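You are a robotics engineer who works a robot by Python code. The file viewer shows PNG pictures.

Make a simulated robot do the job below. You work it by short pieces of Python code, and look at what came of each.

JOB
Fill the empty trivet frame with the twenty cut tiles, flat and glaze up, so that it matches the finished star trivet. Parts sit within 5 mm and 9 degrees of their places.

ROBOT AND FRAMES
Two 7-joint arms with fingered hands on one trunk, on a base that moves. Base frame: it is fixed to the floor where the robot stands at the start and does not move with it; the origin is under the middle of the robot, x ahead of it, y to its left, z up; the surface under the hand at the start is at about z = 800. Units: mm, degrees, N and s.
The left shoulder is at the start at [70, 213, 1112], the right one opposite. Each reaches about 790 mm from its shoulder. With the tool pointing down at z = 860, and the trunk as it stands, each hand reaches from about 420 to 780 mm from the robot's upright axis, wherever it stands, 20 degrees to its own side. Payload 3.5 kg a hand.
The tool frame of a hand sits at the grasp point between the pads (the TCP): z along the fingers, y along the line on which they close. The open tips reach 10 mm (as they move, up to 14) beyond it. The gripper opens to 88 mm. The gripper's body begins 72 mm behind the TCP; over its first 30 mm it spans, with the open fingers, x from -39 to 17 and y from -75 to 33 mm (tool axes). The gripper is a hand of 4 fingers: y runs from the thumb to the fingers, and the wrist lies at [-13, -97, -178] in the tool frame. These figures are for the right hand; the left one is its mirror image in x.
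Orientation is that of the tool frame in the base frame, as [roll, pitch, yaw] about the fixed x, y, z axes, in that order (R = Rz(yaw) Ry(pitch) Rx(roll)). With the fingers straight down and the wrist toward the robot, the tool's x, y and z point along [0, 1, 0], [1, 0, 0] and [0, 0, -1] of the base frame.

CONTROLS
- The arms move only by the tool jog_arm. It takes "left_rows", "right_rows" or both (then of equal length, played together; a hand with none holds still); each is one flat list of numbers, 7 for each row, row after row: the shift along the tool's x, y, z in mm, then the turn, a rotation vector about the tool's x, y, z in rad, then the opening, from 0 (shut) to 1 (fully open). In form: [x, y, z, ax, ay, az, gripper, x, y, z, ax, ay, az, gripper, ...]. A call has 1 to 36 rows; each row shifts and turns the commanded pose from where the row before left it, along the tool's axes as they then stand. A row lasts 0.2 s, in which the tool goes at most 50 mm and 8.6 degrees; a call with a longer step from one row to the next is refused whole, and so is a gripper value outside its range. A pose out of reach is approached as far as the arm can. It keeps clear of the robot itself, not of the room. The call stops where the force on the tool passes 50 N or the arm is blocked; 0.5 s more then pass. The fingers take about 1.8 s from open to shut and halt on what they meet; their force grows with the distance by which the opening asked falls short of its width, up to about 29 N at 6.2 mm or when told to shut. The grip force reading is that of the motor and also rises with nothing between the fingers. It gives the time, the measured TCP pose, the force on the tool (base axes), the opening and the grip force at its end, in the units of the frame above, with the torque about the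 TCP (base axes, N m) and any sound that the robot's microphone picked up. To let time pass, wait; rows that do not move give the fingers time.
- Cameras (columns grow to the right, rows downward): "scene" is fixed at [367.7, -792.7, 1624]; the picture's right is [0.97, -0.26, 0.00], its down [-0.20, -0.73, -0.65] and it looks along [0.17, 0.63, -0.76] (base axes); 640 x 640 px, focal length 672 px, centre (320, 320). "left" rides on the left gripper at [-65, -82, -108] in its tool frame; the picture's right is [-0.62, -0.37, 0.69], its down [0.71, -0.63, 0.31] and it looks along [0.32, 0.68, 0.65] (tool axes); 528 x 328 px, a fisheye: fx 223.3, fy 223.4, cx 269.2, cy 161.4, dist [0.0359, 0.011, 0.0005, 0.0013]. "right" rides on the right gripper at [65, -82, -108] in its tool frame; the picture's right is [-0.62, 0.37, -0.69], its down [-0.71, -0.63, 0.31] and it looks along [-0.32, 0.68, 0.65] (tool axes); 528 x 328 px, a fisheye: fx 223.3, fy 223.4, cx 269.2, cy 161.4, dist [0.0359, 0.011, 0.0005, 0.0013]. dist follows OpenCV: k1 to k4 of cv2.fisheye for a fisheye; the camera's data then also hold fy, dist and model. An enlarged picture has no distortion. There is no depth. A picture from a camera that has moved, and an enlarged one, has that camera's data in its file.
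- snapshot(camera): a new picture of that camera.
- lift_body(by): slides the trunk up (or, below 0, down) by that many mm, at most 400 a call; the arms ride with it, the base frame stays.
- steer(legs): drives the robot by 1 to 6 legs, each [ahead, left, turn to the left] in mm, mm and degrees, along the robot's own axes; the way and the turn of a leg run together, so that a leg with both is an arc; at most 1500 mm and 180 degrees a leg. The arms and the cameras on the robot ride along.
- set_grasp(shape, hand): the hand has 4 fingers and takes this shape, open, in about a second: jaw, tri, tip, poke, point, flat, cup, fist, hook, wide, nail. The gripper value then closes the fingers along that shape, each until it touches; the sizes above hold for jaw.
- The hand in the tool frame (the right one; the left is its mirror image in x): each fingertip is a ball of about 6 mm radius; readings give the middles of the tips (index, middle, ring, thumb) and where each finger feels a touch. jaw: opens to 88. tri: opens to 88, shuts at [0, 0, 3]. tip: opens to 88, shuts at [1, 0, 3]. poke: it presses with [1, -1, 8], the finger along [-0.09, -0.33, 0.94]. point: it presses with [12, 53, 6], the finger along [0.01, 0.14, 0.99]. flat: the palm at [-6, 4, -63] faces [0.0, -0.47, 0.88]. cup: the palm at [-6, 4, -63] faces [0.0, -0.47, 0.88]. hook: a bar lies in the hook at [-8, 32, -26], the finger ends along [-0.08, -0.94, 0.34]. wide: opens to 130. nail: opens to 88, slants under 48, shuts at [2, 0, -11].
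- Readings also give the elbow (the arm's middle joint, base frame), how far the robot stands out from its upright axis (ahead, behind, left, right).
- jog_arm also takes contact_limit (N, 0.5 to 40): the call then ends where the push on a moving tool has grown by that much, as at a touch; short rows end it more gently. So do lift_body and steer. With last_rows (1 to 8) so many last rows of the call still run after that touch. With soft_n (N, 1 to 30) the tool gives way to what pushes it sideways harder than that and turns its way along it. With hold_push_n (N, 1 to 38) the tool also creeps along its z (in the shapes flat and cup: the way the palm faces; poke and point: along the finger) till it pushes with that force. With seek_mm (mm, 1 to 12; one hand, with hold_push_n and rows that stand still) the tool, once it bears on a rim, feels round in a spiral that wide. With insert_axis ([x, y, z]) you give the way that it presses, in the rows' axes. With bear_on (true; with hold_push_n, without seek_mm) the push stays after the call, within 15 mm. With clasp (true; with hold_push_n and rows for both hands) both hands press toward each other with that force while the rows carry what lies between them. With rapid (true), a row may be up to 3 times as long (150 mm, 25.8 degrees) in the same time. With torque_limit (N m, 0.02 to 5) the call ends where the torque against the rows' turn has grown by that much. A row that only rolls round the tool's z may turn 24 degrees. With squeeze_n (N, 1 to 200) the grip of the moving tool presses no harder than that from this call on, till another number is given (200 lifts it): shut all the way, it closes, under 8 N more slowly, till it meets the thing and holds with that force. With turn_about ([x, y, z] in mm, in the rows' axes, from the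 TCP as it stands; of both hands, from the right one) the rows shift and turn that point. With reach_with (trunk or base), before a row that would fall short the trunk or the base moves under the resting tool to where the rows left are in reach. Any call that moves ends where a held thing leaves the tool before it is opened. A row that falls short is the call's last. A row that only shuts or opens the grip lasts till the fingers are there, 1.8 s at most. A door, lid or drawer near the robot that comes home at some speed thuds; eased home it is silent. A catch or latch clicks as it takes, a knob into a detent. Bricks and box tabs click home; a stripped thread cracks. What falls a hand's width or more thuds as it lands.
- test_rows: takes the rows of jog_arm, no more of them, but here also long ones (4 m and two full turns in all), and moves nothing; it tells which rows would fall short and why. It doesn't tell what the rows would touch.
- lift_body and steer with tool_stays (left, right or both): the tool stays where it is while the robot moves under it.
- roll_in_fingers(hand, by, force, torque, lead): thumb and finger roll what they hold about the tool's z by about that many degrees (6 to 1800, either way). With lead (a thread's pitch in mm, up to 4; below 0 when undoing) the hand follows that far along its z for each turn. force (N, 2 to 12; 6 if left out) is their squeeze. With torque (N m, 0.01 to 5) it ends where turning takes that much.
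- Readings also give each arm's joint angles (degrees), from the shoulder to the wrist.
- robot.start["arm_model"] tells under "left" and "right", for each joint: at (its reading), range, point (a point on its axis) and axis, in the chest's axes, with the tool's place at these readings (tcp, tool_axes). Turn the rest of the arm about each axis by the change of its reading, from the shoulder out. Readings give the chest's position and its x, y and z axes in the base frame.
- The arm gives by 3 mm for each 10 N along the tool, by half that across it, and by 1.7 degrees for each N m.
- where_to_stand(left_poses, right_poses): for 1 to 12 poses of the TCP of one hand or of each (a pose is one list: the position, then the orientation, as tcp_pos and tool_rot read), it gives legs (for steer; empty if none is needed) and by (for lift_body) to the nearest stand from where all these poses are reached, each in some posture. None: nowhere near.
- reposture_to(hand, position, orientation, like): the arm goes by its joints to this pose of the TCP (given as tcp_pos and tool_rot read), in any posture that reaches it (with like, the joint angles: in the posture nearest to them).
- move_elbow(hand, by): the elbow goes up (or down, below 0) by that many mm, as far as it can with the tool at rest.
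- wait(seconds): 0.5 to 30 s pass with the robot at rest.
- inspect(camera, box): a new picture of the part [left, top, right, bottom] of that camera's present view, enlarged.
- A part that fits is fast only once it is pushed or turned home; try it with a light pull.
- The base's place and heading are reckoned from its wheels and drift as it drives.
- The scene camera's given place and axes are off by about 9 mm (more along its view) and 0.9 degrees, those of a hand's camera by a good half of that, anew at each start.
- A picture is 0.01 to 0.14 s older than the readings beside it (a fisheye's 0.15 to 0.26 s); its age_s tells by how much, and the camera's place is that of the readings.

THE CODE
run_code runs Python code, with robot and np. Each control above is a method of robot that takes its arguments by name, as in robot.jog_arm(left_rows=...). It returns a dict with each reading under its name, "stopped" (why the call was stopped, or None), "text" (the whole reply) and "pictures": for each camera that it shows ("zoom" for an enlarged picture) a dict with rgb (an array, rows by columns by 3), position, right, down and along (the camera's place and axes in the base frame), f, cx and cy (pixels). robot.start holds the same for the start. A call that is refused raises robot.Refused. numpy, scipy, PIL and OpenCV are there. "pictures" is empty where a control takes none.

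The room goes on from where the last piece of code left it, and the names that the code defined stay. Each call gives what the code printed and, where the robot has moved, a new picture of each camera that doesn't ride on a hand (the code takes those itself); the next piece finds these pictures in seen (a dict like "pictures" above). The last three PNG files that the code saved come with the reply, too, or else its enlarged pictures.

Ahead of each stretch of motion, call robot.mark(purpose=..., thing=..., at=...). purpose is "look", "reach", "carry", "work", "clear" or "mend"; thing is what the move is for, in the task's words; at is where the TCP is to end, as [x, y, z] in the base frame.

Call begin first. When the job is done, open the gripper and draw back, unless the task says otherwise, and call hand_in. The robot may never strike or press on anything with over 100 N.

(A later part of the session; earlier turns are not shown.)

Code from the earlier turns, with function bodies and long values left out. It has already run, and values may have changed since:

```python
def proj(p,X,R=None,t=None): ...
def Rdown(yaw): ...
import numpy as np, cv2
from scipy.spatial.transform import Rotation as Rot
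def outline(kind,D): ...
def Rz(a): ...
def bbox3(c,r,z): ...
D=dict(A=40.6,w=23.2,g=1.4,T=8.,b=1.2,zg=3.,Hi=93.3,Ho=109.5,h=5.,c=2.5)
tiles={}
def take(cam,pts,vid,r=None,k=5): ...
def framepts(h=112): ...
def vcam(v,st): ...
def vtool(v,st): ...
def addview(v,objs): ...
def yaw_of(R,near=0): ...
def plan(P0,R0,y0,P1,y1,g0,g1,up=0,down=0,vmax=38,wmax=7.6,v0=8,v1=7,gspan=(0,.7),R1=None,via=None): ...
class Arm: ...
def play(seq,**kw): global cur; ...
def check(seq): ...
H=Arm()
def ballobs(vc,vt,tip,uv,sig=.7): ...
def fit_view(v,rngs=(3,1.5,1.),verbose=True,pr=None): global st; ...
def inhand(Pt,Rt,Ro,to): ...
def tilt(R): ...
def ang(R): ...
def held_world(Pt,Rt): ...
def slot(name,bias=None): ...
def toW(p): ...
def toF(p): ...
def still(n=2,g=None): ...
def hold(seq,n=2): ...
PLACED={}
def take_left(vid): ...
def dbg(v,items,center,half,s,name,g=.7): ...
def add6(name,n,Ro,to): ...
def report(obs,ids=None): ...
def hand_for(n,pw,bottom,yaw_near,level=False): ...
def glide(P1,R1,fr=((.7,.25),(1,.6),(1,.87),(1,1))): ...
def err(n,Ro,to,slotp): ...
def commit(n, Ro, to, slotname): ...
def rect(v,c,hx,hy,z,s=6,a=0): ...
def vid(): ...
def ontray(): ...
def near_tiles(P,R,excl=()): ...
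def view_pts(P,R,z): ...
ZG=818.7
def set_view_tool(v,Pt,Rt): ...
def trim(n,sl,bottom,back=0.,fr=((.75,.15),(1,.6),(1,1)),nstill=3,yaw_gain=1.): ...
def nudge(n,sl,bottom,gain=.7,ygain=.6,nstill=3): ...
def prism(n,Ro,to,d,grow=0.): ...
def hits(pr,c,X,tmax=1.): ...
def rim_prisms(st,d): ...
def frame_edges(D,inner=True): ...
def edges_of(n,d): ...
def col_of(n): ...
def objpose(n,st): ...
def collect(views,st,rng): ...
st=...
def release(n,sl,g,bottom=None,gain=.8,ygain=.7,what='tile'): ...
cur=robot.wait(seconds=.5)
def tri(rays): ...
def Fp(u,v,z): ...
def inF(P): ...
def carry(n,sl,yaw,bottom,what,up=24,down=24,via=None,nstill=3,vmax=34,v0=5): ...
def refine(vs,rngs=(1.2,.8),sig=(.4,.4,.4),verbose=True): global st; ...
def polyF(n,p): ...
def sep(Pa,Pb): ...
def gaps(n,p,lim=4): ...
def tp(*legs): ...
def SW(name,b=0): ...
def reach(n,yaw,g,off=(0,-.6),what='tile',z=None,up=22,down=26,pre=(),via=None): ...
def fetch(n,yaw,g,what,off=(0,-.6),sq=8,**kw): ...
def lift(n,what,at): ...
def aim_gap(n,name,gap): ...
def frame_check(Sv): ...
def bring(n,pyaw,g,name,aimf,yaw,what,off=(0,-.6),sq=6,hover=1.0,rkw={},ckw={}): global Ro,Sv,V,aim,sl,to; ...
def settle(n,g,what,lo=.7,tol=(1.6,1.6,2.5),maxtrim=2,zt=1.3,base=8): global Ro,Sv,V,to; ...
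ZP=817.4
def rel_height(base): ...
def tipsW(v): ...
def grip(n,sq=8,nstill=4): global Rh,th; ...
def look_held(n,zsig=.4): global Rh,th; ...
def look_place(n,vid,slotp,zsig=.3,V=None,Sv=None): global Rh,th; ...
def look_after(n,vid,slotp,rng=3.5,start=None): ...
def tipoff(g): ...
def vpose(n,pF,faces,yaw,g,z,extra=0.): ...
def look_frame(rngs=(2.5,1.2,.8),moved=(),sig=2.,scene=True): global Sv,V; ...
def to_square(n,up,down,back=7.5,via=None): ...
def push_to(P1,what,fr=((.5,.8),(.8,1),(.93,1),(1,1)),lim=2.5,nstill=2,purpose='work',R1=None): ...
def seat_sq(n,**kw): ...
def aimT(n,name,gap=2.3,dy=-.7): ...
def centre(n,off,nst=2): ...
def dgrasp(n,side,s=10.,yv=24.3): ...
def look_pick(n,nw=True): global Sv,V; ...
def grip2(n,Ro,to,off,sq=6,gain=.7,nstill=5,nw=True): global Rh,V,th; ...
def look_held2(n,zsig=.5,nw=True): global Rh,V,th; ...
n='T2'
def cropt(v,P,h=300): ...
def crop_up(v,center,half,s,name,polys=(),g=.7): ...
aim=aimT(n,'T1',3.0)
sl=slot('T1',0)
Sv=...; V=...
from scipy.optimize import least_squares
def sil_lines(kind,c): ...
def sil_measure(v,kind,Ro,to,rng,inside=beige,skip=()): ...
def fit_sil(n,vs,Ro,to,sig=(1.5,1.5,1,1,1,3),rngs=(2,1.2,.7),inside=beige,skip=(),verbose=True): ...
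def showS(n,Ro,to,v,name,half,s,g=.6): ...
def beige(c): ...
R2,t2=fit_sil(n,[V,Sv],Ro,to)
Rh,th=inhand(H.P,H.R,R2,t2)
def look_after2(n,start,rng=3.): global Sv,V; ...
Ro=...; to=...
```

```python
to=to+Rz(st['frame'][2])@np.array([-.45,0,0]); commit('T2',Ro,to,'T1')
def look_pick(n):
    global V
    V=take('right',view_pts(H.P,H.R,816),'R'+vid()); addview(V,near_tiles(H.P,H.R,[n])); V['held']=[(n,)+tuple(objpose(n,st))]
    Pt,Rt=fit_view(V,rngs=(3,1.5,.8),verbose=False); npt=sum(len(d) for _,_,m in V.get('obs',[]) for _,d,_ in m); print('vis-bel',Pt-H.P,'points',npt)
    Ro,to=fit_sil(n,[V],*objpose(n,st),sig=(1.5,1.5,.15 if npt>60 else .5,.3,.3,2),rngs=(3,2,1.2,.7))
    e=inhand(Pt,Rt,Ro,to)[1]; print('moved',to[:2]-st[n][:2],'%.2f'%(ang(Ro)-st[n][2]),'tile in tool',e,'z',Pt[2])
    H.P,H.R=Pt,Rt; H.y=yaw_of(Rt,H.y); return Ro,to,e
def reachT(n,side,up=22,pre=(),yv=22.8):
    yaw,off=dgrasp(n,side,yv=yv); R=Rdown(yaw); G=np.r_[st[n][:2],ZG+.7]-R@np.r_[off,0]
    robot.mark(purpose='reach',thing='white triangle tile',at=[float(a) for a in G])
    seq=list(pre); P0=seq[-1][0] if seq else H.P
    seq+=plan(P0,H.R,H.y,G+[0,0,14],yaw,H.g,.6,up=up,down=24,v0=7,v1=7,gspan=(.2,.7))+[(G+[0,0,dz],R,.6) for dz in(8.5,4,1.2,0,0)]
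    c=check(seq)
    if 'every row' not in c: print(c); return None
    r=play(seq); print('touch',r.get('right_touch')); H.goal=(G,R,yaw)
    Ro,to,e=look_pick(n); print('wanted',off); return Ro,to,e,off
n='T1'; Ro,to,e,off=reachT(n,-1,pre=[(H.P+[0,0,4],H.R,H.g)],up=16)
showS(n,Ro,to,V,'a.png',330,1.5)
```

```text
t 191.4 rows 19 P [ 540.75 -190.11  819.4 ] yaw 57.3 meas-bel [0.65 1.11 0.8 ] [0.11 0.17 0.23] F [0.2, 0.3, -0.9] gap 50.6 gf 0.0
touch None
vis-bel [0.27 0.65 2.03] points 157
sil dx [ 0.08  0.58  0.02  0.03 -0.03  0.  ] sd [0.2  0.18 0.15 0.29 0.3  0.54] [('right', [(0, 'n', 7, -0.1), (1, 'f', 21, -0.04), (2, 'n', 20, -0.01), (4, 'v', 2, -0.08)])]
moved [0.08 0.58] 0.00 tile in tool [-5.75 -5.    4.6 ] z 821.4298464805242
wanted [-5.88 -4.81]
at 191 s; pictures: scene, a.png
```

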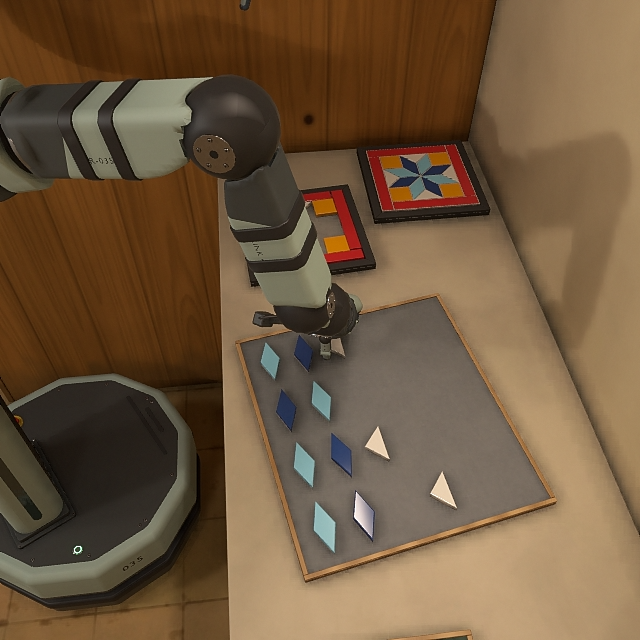

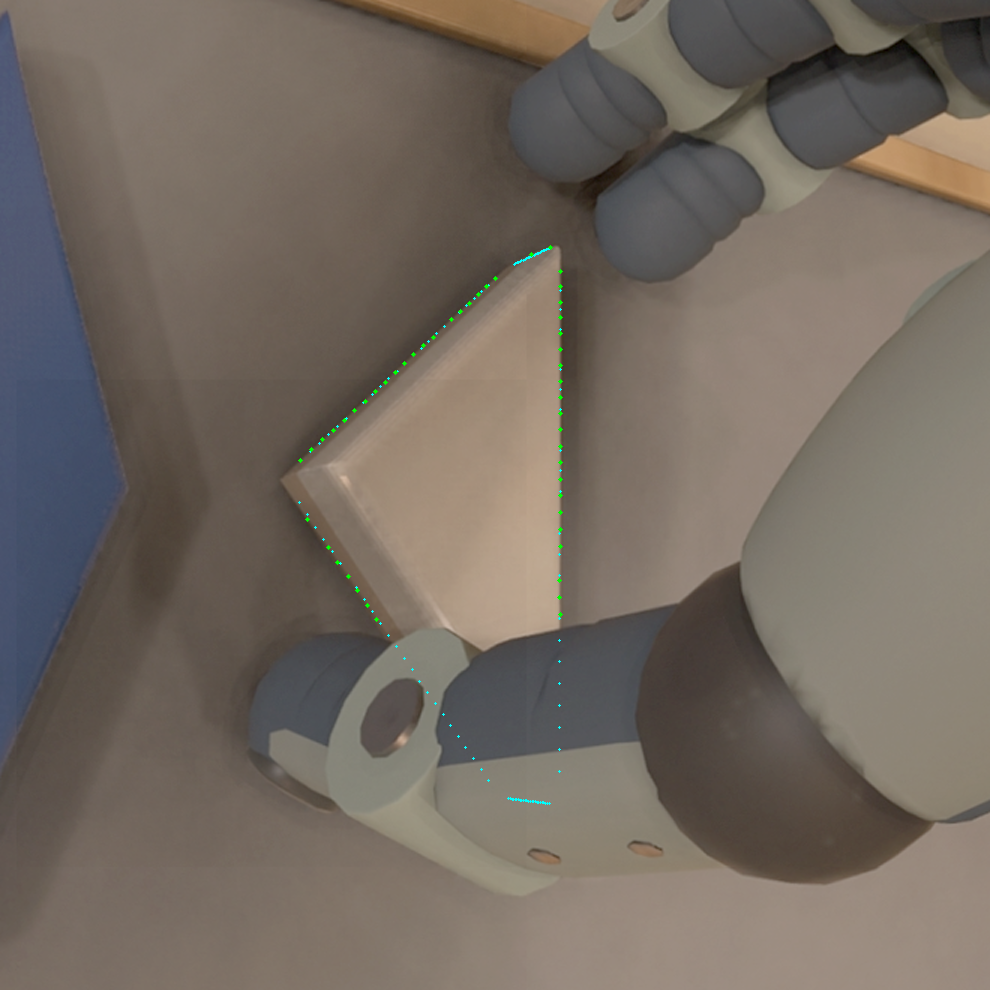

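```python
def gripT(n,Ro,to,off,side,sq=6,gain=.7,nstill=5):
    global Rh,th,V
    st[n]=np.r_[to[:2],ang(Ro)]; R=H.goal[1]
    G=np.r_[to[:2],0]-R@np.r_[off,0]; G=np.r_[H.P[:2]+(G[:2]-H.P[:2])*gain,ZP]
    r=play([(G,R,H.g)]+[(G,R,0.)]*nstill,squeeze_n=sq); print('tips',r['right_fingertips'],'touch',r.get('right_touch'),'Fmean',r.get('right_mean force'))
    if r['right_gripper_force']<sq*.6: r=play(still(2)); print('tips',r['right_fingertips'],'touch',r.get('right_touch'))
    return seeT(n,side)
def seeT(n,side):
    global Rh,th,V
    V=take('right',view_pts(H.P,H.R,816),'R'+vid()); addview(V,near_tiles(H.P,H.R,[n])); V['held']=[(n,)+tuple(objpose(n,st))]
    Pt,Rt=fit_view(V,rngs=(2.5,1.2,.8),verbose=False)
    npt=sum(len(d) for _,_,m in V.get('obs',[]) for _,d,_ in m); print('vis-bel',Pt-H.P,'points',npt)
    best=None
    for da in(0,4,8,12,16):
        a=st[n][2]-side*da; c=Pt+Rt@np.array([side*(5.9+da*.33),-4.2,0]); c[2]=st['top'][0]
        R_,t_=fit_sil(n,[V],Rz(a),c,sig=(3,3,.15 if npt>60 else .5,.5,.5,5),rngs=(3,2,1.2,.7),verbose=False)
        m=sil_measure(V,'T',R_,t_,.5); Rc,tc=vcam(V,st)
        k=sum(abs((proj(V,R_@a_[2]+t_,Rc,tc)-a_[3])@a_[4])*a_[5]<.2 for a_ in m)
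        if best is None or k>best[0]: best=(k,R_,t_)
    Ro,to=fit_sil(n,[V],best[1],best[2],sig=(2,2,.15 if npt>60 else .5,.5,.5,3),rngs=(1.2,.7))
    Rh,th=inhand(Pt,Rt,Ro,to); print('IN HAND',th,'turn %.2f'%((ang(Ro)-yaw_of(Rt))%360),'corners',(np.c_[outline('T',D),np.zeros(3)]@Rh.T+th)[:,:2].round(1).tolist()); H.thz=th[2]; H.pickV=(V,Ro,to)
    showS(n,Ro,to,V,'a.png',330,1.5)
    return Ro,to
Ro,to=gripT(n,Ro,to,off,-1)
```

```text
t 193.3 rows 6 P [ 540.89 -189.51  817.4 ] yaw 57.3 meas-bel [3.51 2.21 2.2 ] [ 0.26 -0.52  0.13] F [2.1, 1.1, 4.9] gap 21.7 gf 0.0
tips [[8.2, 11.8, 3.9], [-7.2, 15.5, 4.2], [-21.2, -5.6, -47.1], [0.2, -25.6, 2.6]] touch [[8.6, 12.8, 9.7], [-2.9, 12.6, 3.7], None, [-0.4, -20.1, 2.7]] Fmean [0.0, -0.37, 4.5]
t 194.2 rows 2 P [ 540.89 -189.51  817.4 ] yaw 57.3 meas-bel [2.01 0.11 0.7 ] [ 0.26 -0.52  0.13] F [0.7, 1.9, 3.6] gap 18.1 gf 6.0
tips [[8.3, 6.2, 4.8], [-7.8, 15.9, 3.5], [-20.8, -6.3, -50.4], [0.3, -21.9, 1.6]] touch [[6.0, 6.4, 7.3], [-5.5, 13.0, 2.5], None, [-0.3, -17.0, 2.3]]
vis-bel [1.69 1.15 1.34] points 155
sil dx [-0.01 -0.06  0.   -0.01 -0.02  0.04] sd [0.29 0.38 0.15 0.49 0.5  1.36] [('right', [(0, 'n', 1, -0.44), (1, 'f', 12, -0.02), (2, 'n', 11, -0.0)])]
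IN HAND [-7.38 -4.81  1.94] turn 126.91 corners [[7.0, -15.6], [-30.5, -21.0], [1.7, 21.9]]
at 194 s; pictures: scene, a.png
```

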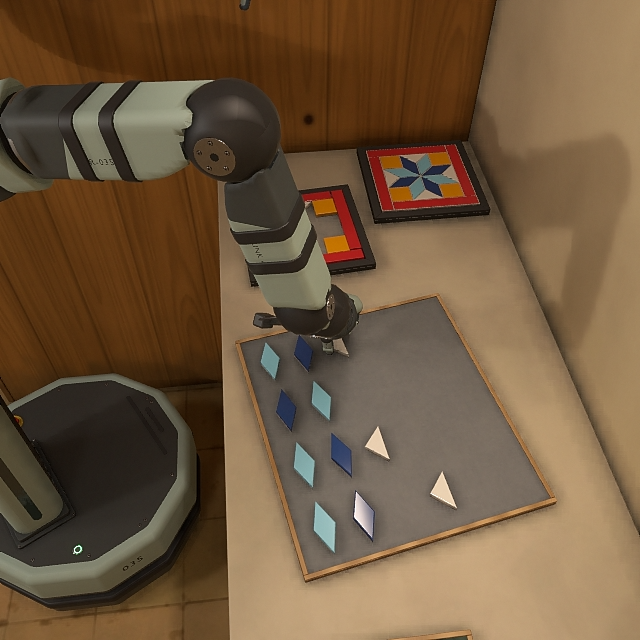

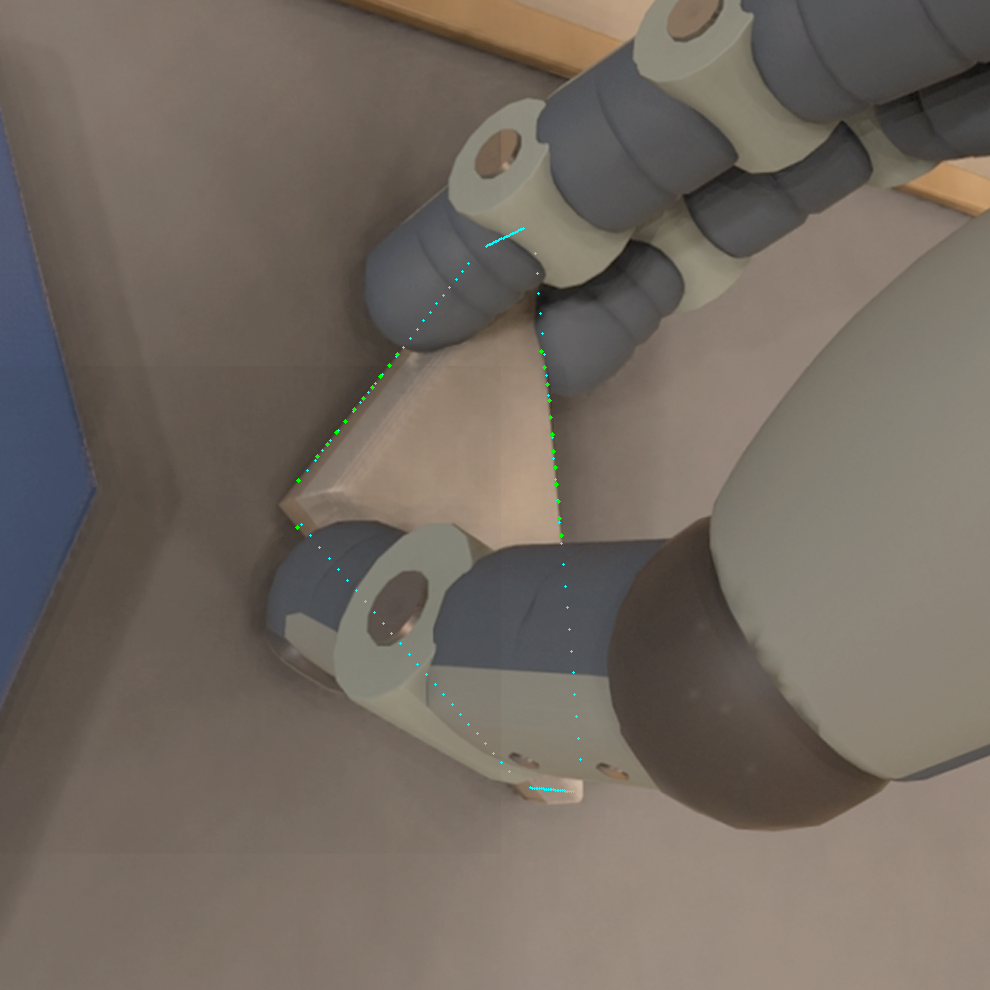

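```python
def liftT(n,what,at,inside=beige):
    global Rh,th,V
    robot.mark(purpose='carry',thing=what,at=[float(a) for a in at])
    P0=H.P.copy(); r=play([(P0+[0,0,dz],H.R,0.) for dz in(1.2,2.2,4,8,11,11,11)]); print(r['right_fingertips'],r.get('right_touch'))
    V=take('right',view_pts(H.P,H.R,820),'R'+vid()); addview(V,near_tiles(H.P,H.R,[n]))
    Pt,Rt=vtool(V,st); V['held']=[(n,Rt@Rh,Pt+Rt@th)]
    Pt,Rt=fit_view(V,rngs=(2.5,1.2,.8),verbose=False); print('vis-bel',Pt-H.P)
    Ro,to=fit_sil(n,[V],Rt@Rh,Pt+Rt@th,sig=(1.5,1.5,.4,1.5,1.5,3),rngs=(2.5,1.2,.7),inside=inside); Rh,th=inhand(Pt,Rt,Ro,to)
    print('IN HAND',th,'turn %.2f'%((ang(Ro)-yaw_of(Rt))%360),'tilt',tilt(Ro),'clear %.1f'%(to[2]-st['top'][0]))
    H.P,H.R=Pt,Rt; H.y=yaw_of(Rt,H.y); H.thz=th[2]; showS(n,Ro,to,V,'c.png',330,1.2)
    tch=r.get('right_touch') or [None]*4
    return (not r['stopped']) and r['right_gripper_force']>2.5 and tch[3] is not None and sum(t is not None for t in tch[:2])==2 and th[2]<2.6 and np.abs(tilt(Ro)).max()<4
def look_place2(n,inside=beige):
    global Rh,th,V,Sv
    V=take('right',np.vstack([framepts(),bbox3(H.P,40,H.P[2])]),'R'+vid()); addview(V,['frame','model']+list(PLACED))
    Sv=take('scene',np.vstack([framepts(),framepts(90)+[0,0,18]]),'S'+vid()); Sv['objs']=['frame']+list(PLACED)
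    Pt,Rt=vtool(V,st); V['held']=[(n,Rt@Rh,Pt+Rt@th)]
    Pt,Rt=fit_view(V,rngs=(3.,1.5,.8),verbose=False); V['held']=Sv['held']=[(n,Rt@Rh,Pt+Rt@th)]
    refine([V,Sv],verbose=False); Pt,Rt=vtool(V,st)
    Ro,to=fit_sil(n,[V,Sv],Rt@Rh,Pt+Rt@th,sig=(1.2,1.2,.5,1,1,2),rngs=(2,1.2,.7),inside=inside); Rh,th=inhand(Pt,Rt,Ro,to); H.thz=th[2]
    print('vis-bel',Pt-H.P,'TCP over floor %.1f'%(Pt[2]-st['floor'][0]))
    print(' err',err(n,Ro,to,aim),'bottom %.2f'%(to[2]-8-st['floor'][0]),'tilt',tilt(Ro),'in hand',th,'turn %.2f'%((ang(Ro)-yaw_of(Rt))%360),'gaps',gaps(n,toF(np.r_[to[:2],ang(Ro)]),6))
    H.P,H.R=Pt,Rt; H.y=yaw_of(Rt,H.y); showS(n,Ro,to,V,'a.png',300,1.6); showS(n,Ro,to,Sv,'b.png',140,3)
    return Ro,to
sl=slot('T3',0); aim=aimT(n,'T3',3.4,dy=0); aim[0]-=1.0
if liftT(n,'white triangle tile',np.r_[toW(aim)[:2],831]):
    r=carry(n,aim,-40,rel_height(8)+1.,'white triangle tile',up=15,down=17,vmax=30)
    if r and not r['stopped']: Ro,to=look_place2(n)
```

```text
t 195.8 rows 7 P [ 540.89 -189.51  828.4 ] yaw 57.3 meas-bel [ 0.81 -0.89 -0.2 ] [ 0.06 -0.28  0.13] F [0.6, 0.0, 0.5] gap 17.1 gf 6.0
[[6.9, 5.5, 4.1], [-8.3, 15.1, 4.1], [-21.8, -3.9, -55.0], [0.3, -21.9, 1.6]] [[2.6, 4.8, 3.7], [-5.4, 13.5, 4.2], None, [-1.1, -17.5, 2.6]]
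vis-bel [ 0.39 -0.49 -0.85]
sil dx [ 0.33 -0.3   0.01 -0.12 -0.03  0.26] sd [0.49 0.47 0.38 1.39 1.45 1.55] [('right', [(1, 'f', 10, 0.0), (2, 'n', 11, 0.01)])]
IN HAND [-7.83 -4.88  1.93] turn 127.17 tilt [-0.32  0.19] clear 8.8
t 200.0 rows 19 P [557.27   7.49 832.74] yaw -40.1 meas-bel [-1.67 -0.09 -1.64] [-0.38  0.32 -0.22] F [-0.6, -0.1, 0.2] gap 16.2 gf 6.6
touch [[4.1, 5.3, 4.0], [-5.4, 12.5, 3.6], None, [-1.4, -16.3, 3.6]] q [106.4, 3.4, 27.3, 96.5, 60.2, 7.2, 61.3] elbow [423.8, -28.3, 1259.2]
  updated {'S4': array([0.04, 0.32, 0.13]), 'Q1': array([ 0.55, -0.07,  0.06]), 'T2': array([ 0.11, -0.55, -0.1 ])}
sil dx [-0.33  0.15  0.47 -0.11 -0.23  1.07] sd [0.22 0.17 0.16 0.95 0.67 0.7 ] [('right', [(0, 'n', 2, -0.01), (1, 'f', 11, -0.08), (2, 'n', 8, -0.02), (3, 'v', 3, -0.21)]), ('scene', [(0, 'f', 11, 0.09), (1, 'n', 13, 0.1), (2, 'f', 1, 0.01)])]
vis-bel [-1.03  0.13 -1.43] TCP over floor 18.5
 err [-1.36  0.17  1.32] bottom 9.06 tilt [0.12 0.28] in hand [-7.92 -5.23  1.46] turn 128.24 gaps {'S3': 2.9, 'Q4': 2.2}
at 200 s; pictures: scene, c.png, a.png, b.png
```

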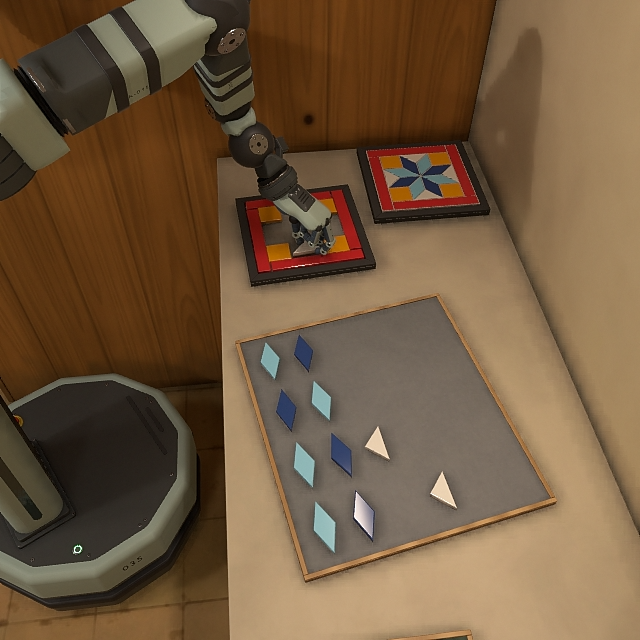

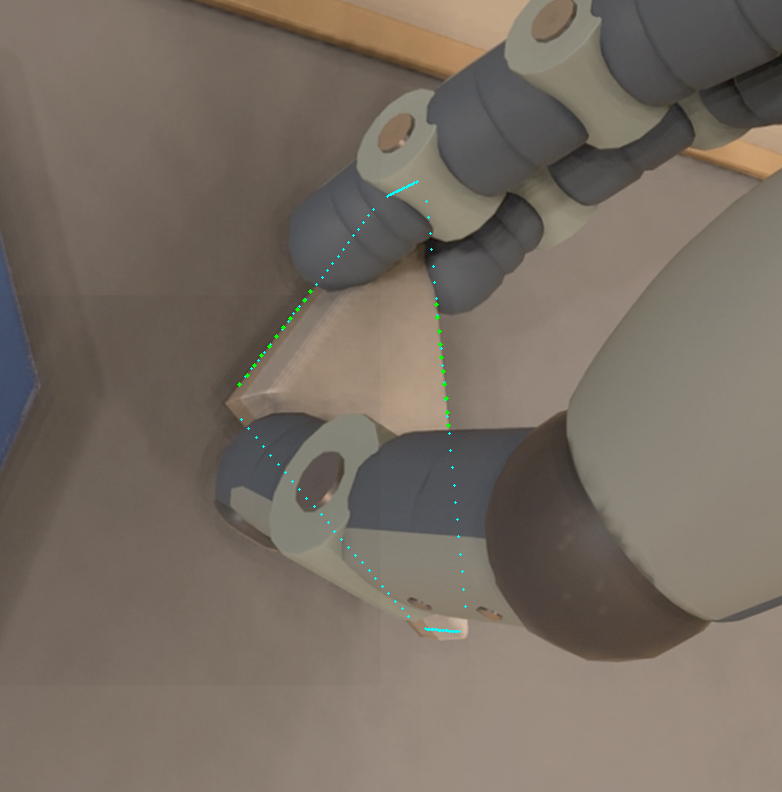

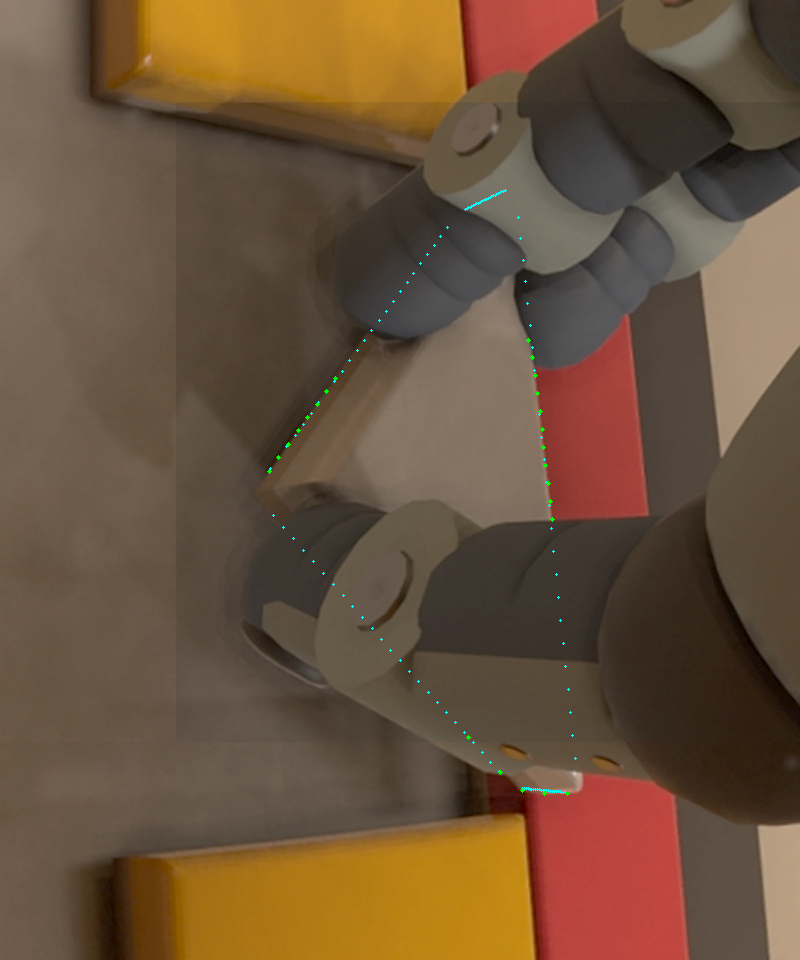

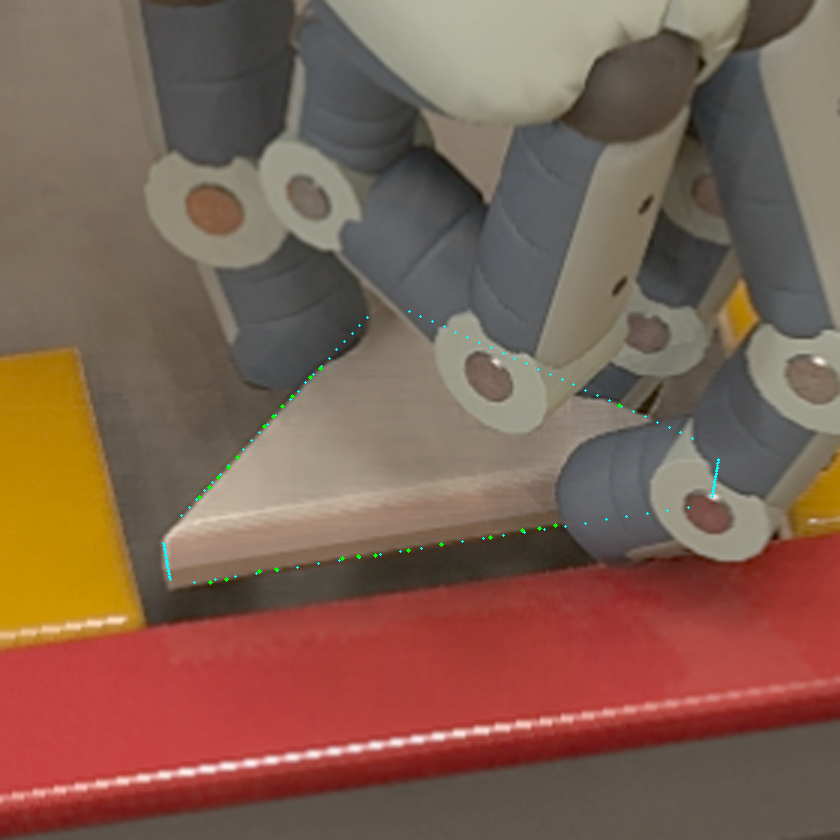

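```python
start=toF(np.r_[to[:2],ang(Ro)])
release(n,sl,.52,None,what='white triangle tile'); print(cur['right_fingertips'])
Ro,to=look_after2(n,start)
```

```text
t 201.5 rows 2 P [556.24   7.63 831.31] yaw -39.8 meas-bel [-0.64 -0.13 -0.21] [-0.11  0.1  -0.47] F [-0.3, 0.0, 0.1] gap 47.2 gf 0.0
touch None []
[[6.4, 29.0, 3.3], [-7.7, 28.6, 3.8], [-21.0, -6.1, -46.9], [0.3, -30.1, 2.3]]
hand vis-bel [0.3  0.06 0.08]
sil dx [ 1.5   1.42  0.94 -2.18 -3.24  2.53] sd [0.54 1.18 1.2  3.79 2.49 2.56] [('scene', [(0, 'f', 13, 0.46), (1, 'n', 24, -0.0), (2, 'f', 2, 0.41), (3, 'v', 2, 0.14)])]
 FREE fit: err [-0.93  2.78  3.8 ] bottom 0.94 tilt [-2.11 -3.28]
sil dx [ 1.3   2.36  0.    0.   -0.    5.68] sd [0.33 0.14 0.05 0.05 0.05 0.58] [('right', [(0, 'n', 1, 0.15)]), ('scene', [(0, 'f', 3, 0.09), (1, 'n', 28, 0.01), (2, 'f', 2, -0.01), (3, 'v', 2, -0.0)])]
 FLAT fit: err [-1.18  3.71  7.  ] gaps {'S3': 2.7, 'Q3': 4.6, 'Q4': 4.4} shift on release [1.18 2.42 5.68]
at 202 s; pictures: scene, a.png, b.png
```

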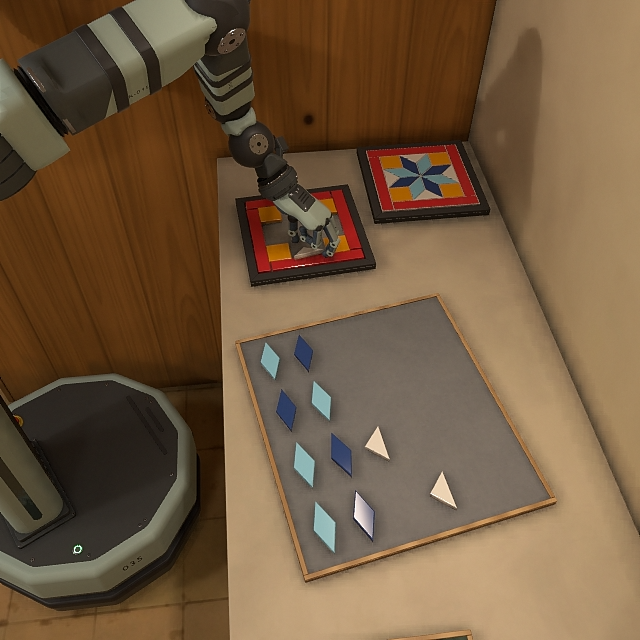

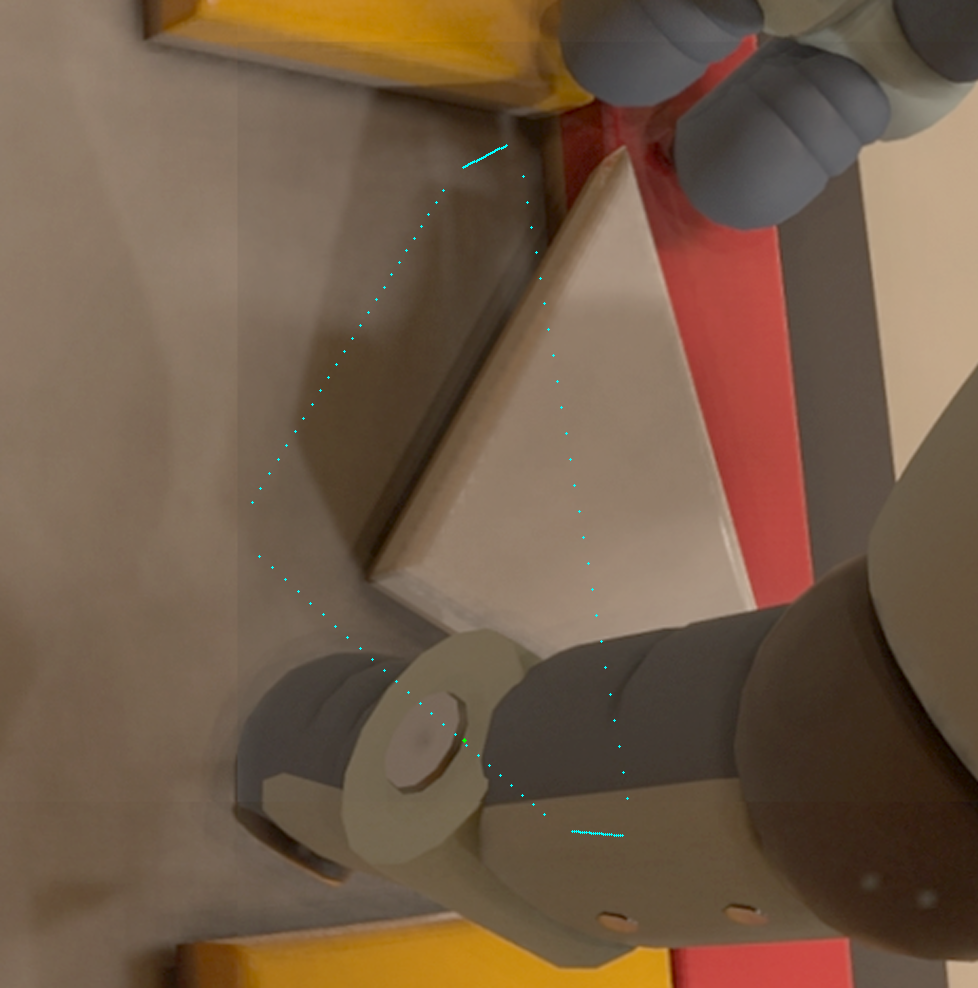

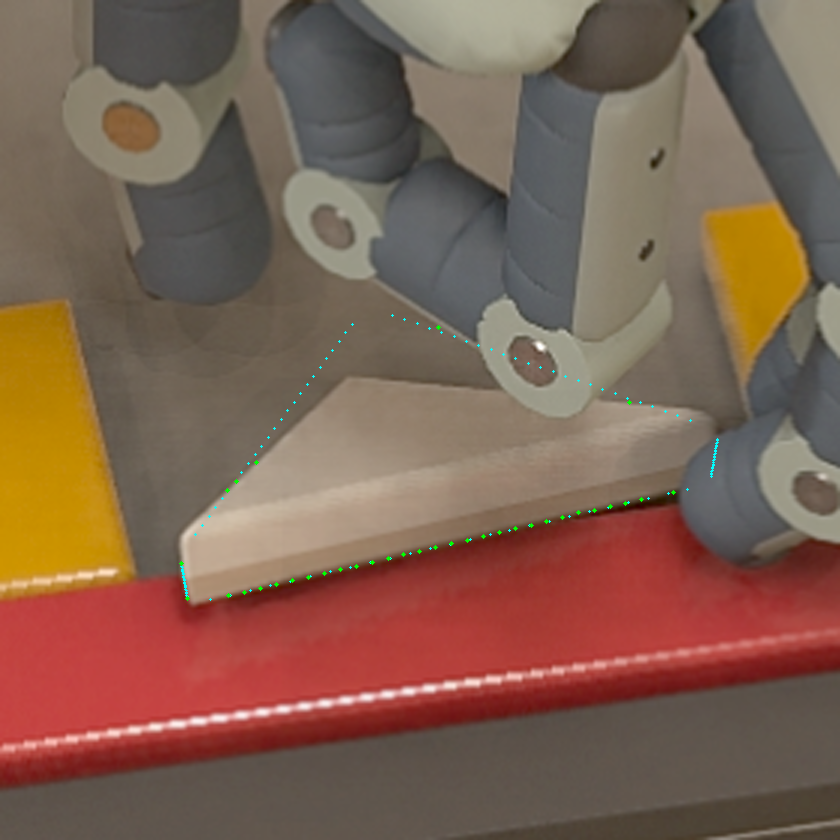

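```python
Rs,ts=vcam(Sv,st); Rc,tc=vcam(V,st)
def px_of(v,name_half_s,p,center):
    half,s=name_half_s; u,w=proj(v,center,*vcam(v,st)).astype(int); u0,w0=max(u-half,0),max(w-half,0)
    return (np.array(p,float)+.5)/s-.5+[u0,w0]
o3=np.c_[outline('T',D),np.zeros(3)]
obs=[(Sv,(140,3),(348,378),o3[0]+[0,0,-.7]),(Sv,(140,3),(192,603),o3[1]+[0,0,-8]),(Sv,(140,3),(181,535),o3[1]+[0,0,-1]),(Sv,(140,3),(712,418),o3[2]+[0,0,-1]),(V,(260,1.9),(626,146),o3[2]+[0,0,-1]),(V,(260,1.9),(370,579),o3[0]+[0,0,-8])]
R0,t0=Ro.copy(),to.copy()
def f(x):
    R=Rot.from_rotvec(x[3:]).as_matrix()@R0; t=t0+x[:3]
    return np.concatenate([(proj(v,R@X+t,*vcam(v,st))-px_of(v,hs,p,t0))*(.33 if v is Sv else .11) for v,hs,p,X in obs])
so=least_squares(f,np.zeros(6)); print(so.fun); x=so.x; R2=Rot.from_rotvec(x[3:]).as_matrix()@R0; t2=t0+x[:3]
R2,t2=fit_sil(n,[V,Sv],R2,t2,sig=(1,1,1,3,3,3),rngs=(1.5,1,.7))
def corners(n,R,t):
    o=outline(tiles[n]['kind'],D)
    for z in(0,-8):
        print(z,[np.r_[inF(p),p[2]-st['floor'][0]].round(1).tolist() for p in np.c_[o,np.full(len(o),z)]@R.T+t])
corners(n,R2,t2); print(tilt(R2),err(n,R2,t2,sl)); print('strip face',polyF('S3',toF(st['S3']))[:,1].max())
print([np.r_[inF(p),p[2]-st['floor'][0]].round(1) for p in tipsW(V)],inF(H.P),H.y)
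showS(n,R2,t2,V,'a.png',300,1.6); showS(n,R2,t2,Sv,'b.png',140,3)
```

```text
[-0.08  0.01 -0.26  0.08  0.26 -0.06  0.25 -0.04  0.23 -0.02 -0.24  0.26]
sil dx [ 0.04  0.4  -0.21  0.4  -0.5   0.07] sd [0.17 0.1  0.11 0.75 0.46 0.42] [('right', [(0, 'n', 4, 0.05), (1, 'f', 21, 0.0), (2, 'n', 20, -0.09), (4, 'v', 1, -0.39)]), ('scene', [(0, 'f', 13, -0.17), (1, 'n', 25, 0.0), (2, 'f', 12, 0.07), (4, 'v', 1, 0.03)])]
0 [[-6.7, -45.7, 7.3], [-27.6, -75.2, 18.9], [25.0, -65.0, 15.0]]
-8 [[-6.7, -48.6, -0.1], [-27.6, -78.1, 11.5], [25.0, -68.0, 7.6]]
[-21.54   0.83] [-3.09 -3.26 12.54]
strip face -69.79070858438595
[array([ 34.2, -66.3,  15.2]), array([ 25.3, -77.2,  14.8]), array([-17. , -36. ,  16.3])] [  6.88 -54.26] -40.295884156217234
at 202 s; pictures: a.png, b.png
```

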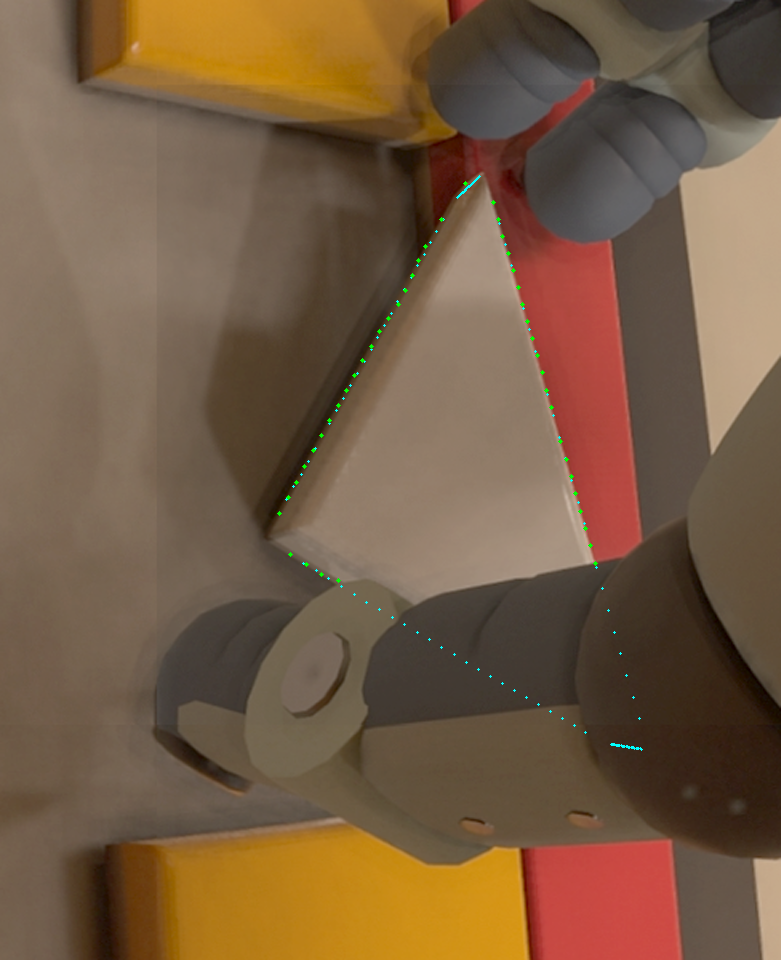

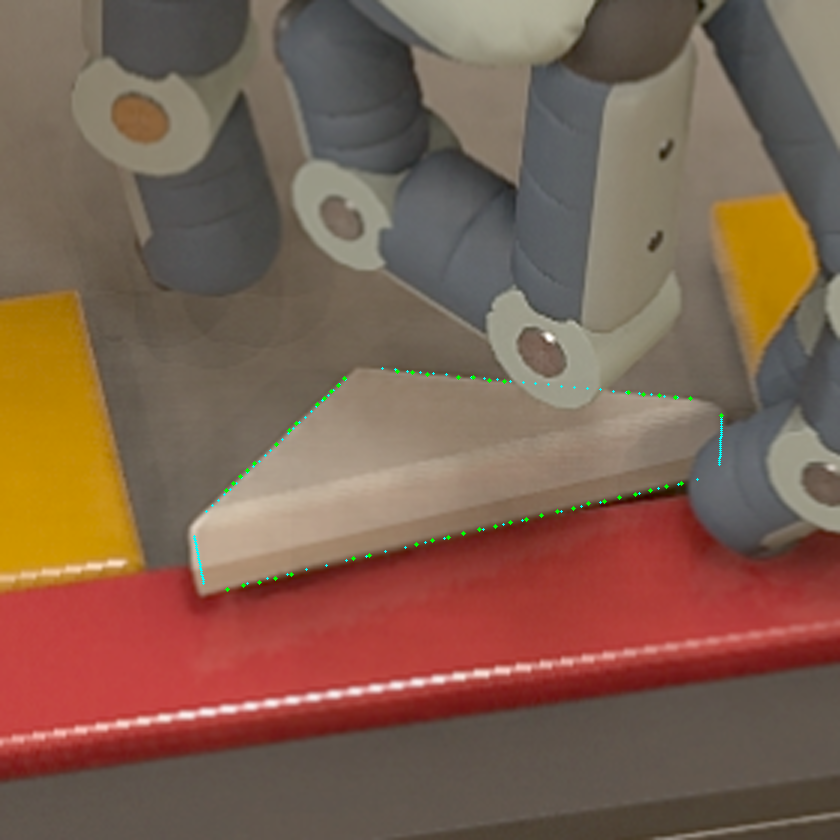

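```python
fa=st['frame'][2]; fl=st['floor'][0]
def fingers_at(u,v,yF,z,g):
    a=6.5+44*g; return Fp(u-a*np.cos(np.radians(yF)),v-a*np.sin(np.radians(yF)),fl+z)
Pa=fingers_at(-5.5,-85,-79,19.4,.52); ya=-79+fa; Pb=fingers_at(-3,-71.5,-91,19.0,.52); yb=-91+fa
robot.mark(purpose='mend',thing='white triangle tile',at=[float(a) for a in Pb])
P0=H.P.copy(); out=Rz(fa)@np.array([.3,-1,0])
seq=[(P0+out*2+[0,0,6],H.R,.52),(P0+out*3+[0,0,13],H.R,.52)]
seq+=plan(seq[-1][0],H.R,H.y,Pa+[0,0,12],ya,.52,.52,up=2,down=2,v0=5,v1=5)+[(Pa+[0,0,dz],Rdown(ya),.52) for dz in(6.5,2,0,0,0)]
c=check(seq+[(Pb,Rdown(yb),.52)]); print(c)
if 'every row' in c:
    r=play(seq); print(r.get('right_touch')); look_frame()
    print([np.r_[inF(p),p[2]-fl].round(1) for p in tipsW(V)])
    R2,t2=fit_sil(n,[V,Sv],R2,t2,sig=(1,1,1,3,3,3),rngs=(1.5,1,.7)); corners(n,R2,t2)
    showS(n,R2,t2,V,'a.png',330,1.5); showS(n,R2,t2,Sv,'b.png',140,3)
```

```text
every row is in reach
t 204.2 rows 13 P [538.48   6.7  832.24] yaw -81.9 meas-bel [ 0.02 -0.9   0.36] [-0.07 -0.21  0.1 ] F [-0.2, 0.3, -0.1] gap 47.6 gf 0.1
None
hand vis-bel [ 0.93 -0.94 -0.07] at [-10.13 -57.05] z over floor 19.3
  updated {'S4': array([ 0.  , -0.29, -0.11]), 'Q1': array([-1.02,  0.05, -0.09]), 'Q4': array([0.04, 0.04, 0.42])}
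[array([  2.4, -84.1,  16.1]), array([-11.4, -86.4,  15.6]), array([-15.8, -28. ,  16.4])]
sil dx [ 0.13 -0.02  0.23  0.8   0.15 -0.2 ] sd [0.15 0.12 0.14 1.17 0.44 0.38] [('right', [(0, 'f', 21, -0.0), (1, 'f', 30, -0.06), (2, 'n', 19, -0.06), (3, 'v', 2, -0.13), (4, 'v', 2, -0.44)]), ('scene', [(0, 'f', 15, 0.0), (1, 'n', 9, -0.04), (2, 'f', 3, 0.12), (4, 'v', 2, 0.22)])]
0 [[-6.6, -45.6, 7.8], [-27.5, -75.2, 19.0], [25.1, -65.2, 15.1]]
-8 [[-6.6, -48.4, 0.3], [-27.5, -78.0, 11.6], [25.1, -68.0, 7.6]]
at 204 s; pictures: scene, a.png, b.png
```

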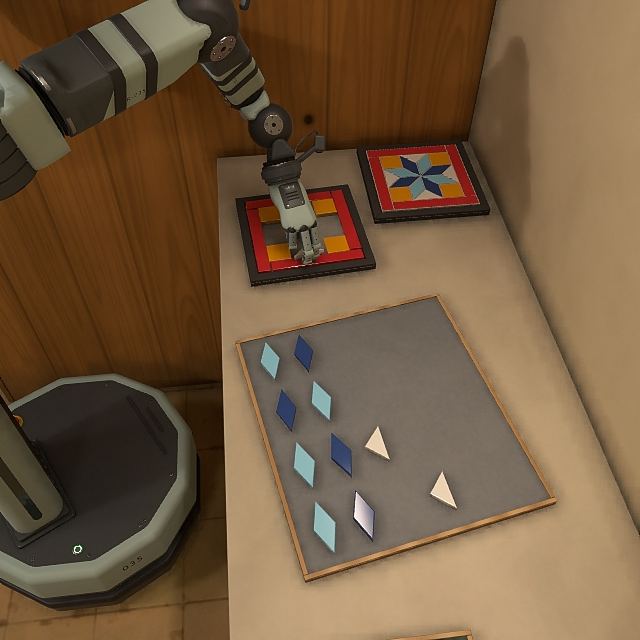

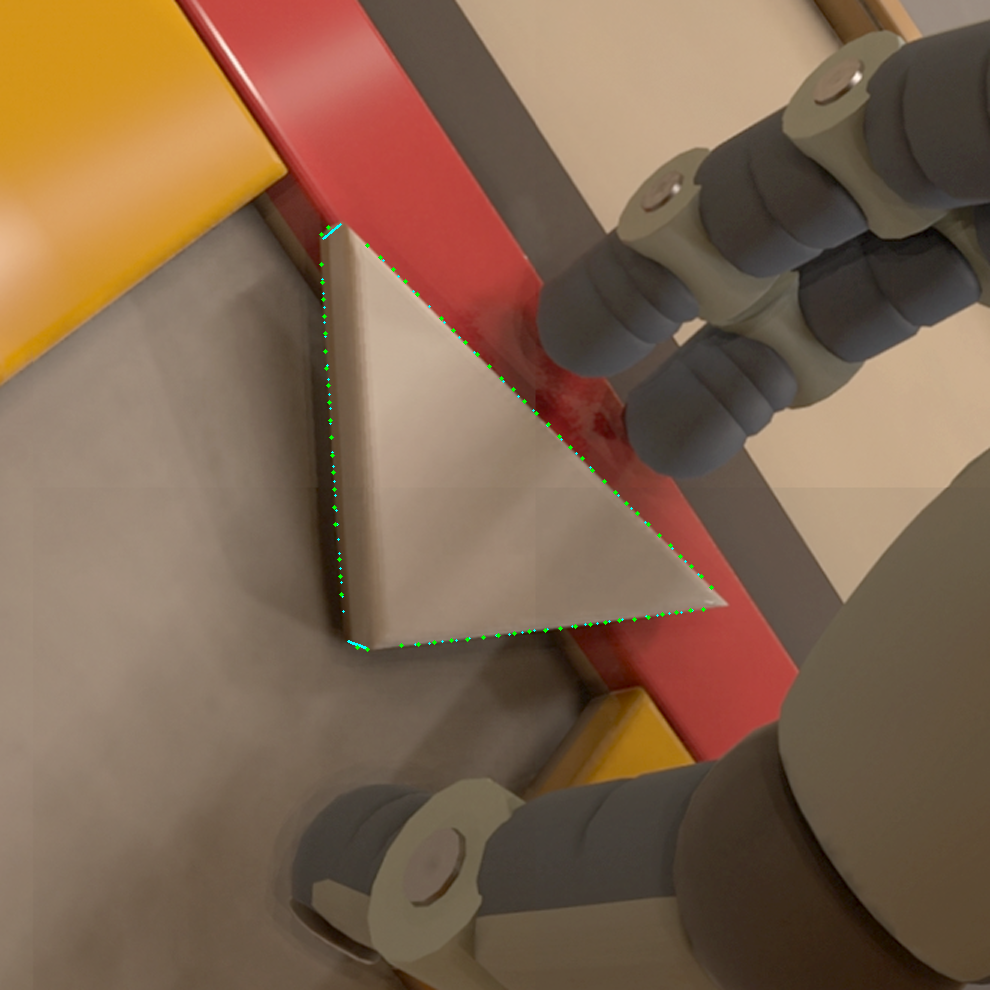

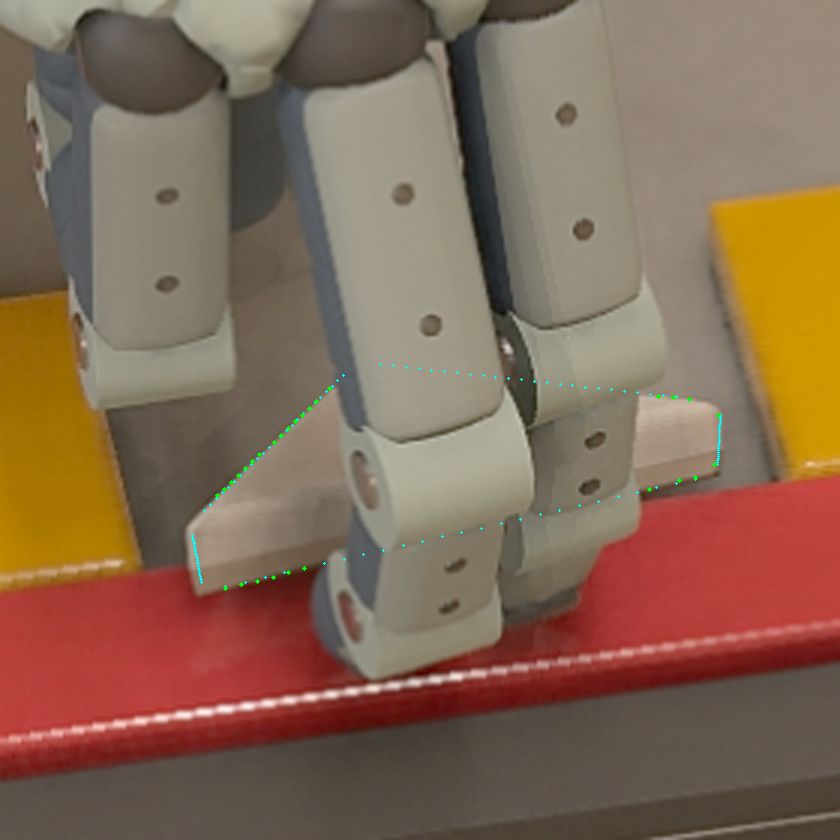

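```python
Pb=fingers_at(-2.3,-70.5,-91,18.6,.52)
r=push_to(Pb,'white triangle tile',fr=((.3,.8),(.5,1),(.7,1),(.87,1),(1,1)),lim=2.,purpose='mend',R1=Rdown(yb))
Ro,to=look_after2(n,np.array([-1.5,-57.5,90.]),rng=3.5); print([np.r_[inF(p),p[2]-fl].round(1) for p in tipsW(V)])
```

```text
t 206.5 rows 7 P [548.55  21.25 831.44] yaw -93.9 meas-bel [-0.45 -0.35  0.26] [-0.  0.  0.] F [-0.4, 0.3, 0.1] gap 47.0 gf 0.0
None None [[6.4, 29.0, 3.3], [-7.7, 28.6, 3.8], [-21.0, -6.1, -46.9], [-0.2, -29.6, 2.9]]
hand vis-bel [-0.18  0.39  0.73]
sil dx [-1.2   1.01  1.58  1.2  -1.37  0.67] sd [0.32 0.26 0.38 3.21 0.57 0.5 ] [('right', [(0, 'n', 17, -0.1), (1, 'f', 29, -0.01), (4, 'v', 1, -0.13)]), ('scene', [(0, 'f', 6, 0.13), (1, 'n', 8, 0.04), (4, 'v', 1, -0.03)])]
 FREE fit: err [-2.75  2.28  0.68] bottom 1.58 tilt [ 1.2  -1.36]
sil dx [-2.44 -0.2   0.01 -0.    0.   -0.59] sd [0.23 0.13 0.05 0.05 0.05 0.4 ] [('right', [(0, 'n', 20, -0.0), (1, 'f', 31, -0.01), (3, 'v', 3, 0.08)]), ('scene', [(0, 'f', 8, -0.16), (2, 'f', 1, -0.31), (4, 'v', 1, -0.53)])]
 FLAT fit: err [-3.92  1.   -0.59] gaps {'S3': 3.0, 'Q4': 0.2} shift on release [-2.42 -0.33 -0.59]
[array([  4.5, -69.9,  16. ]), array([ -9.5, -69.2,  15.6]), array([ -1.4, -11.2,  16.4])]
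at 207 s; pictures: scene, a.png, b.png
```

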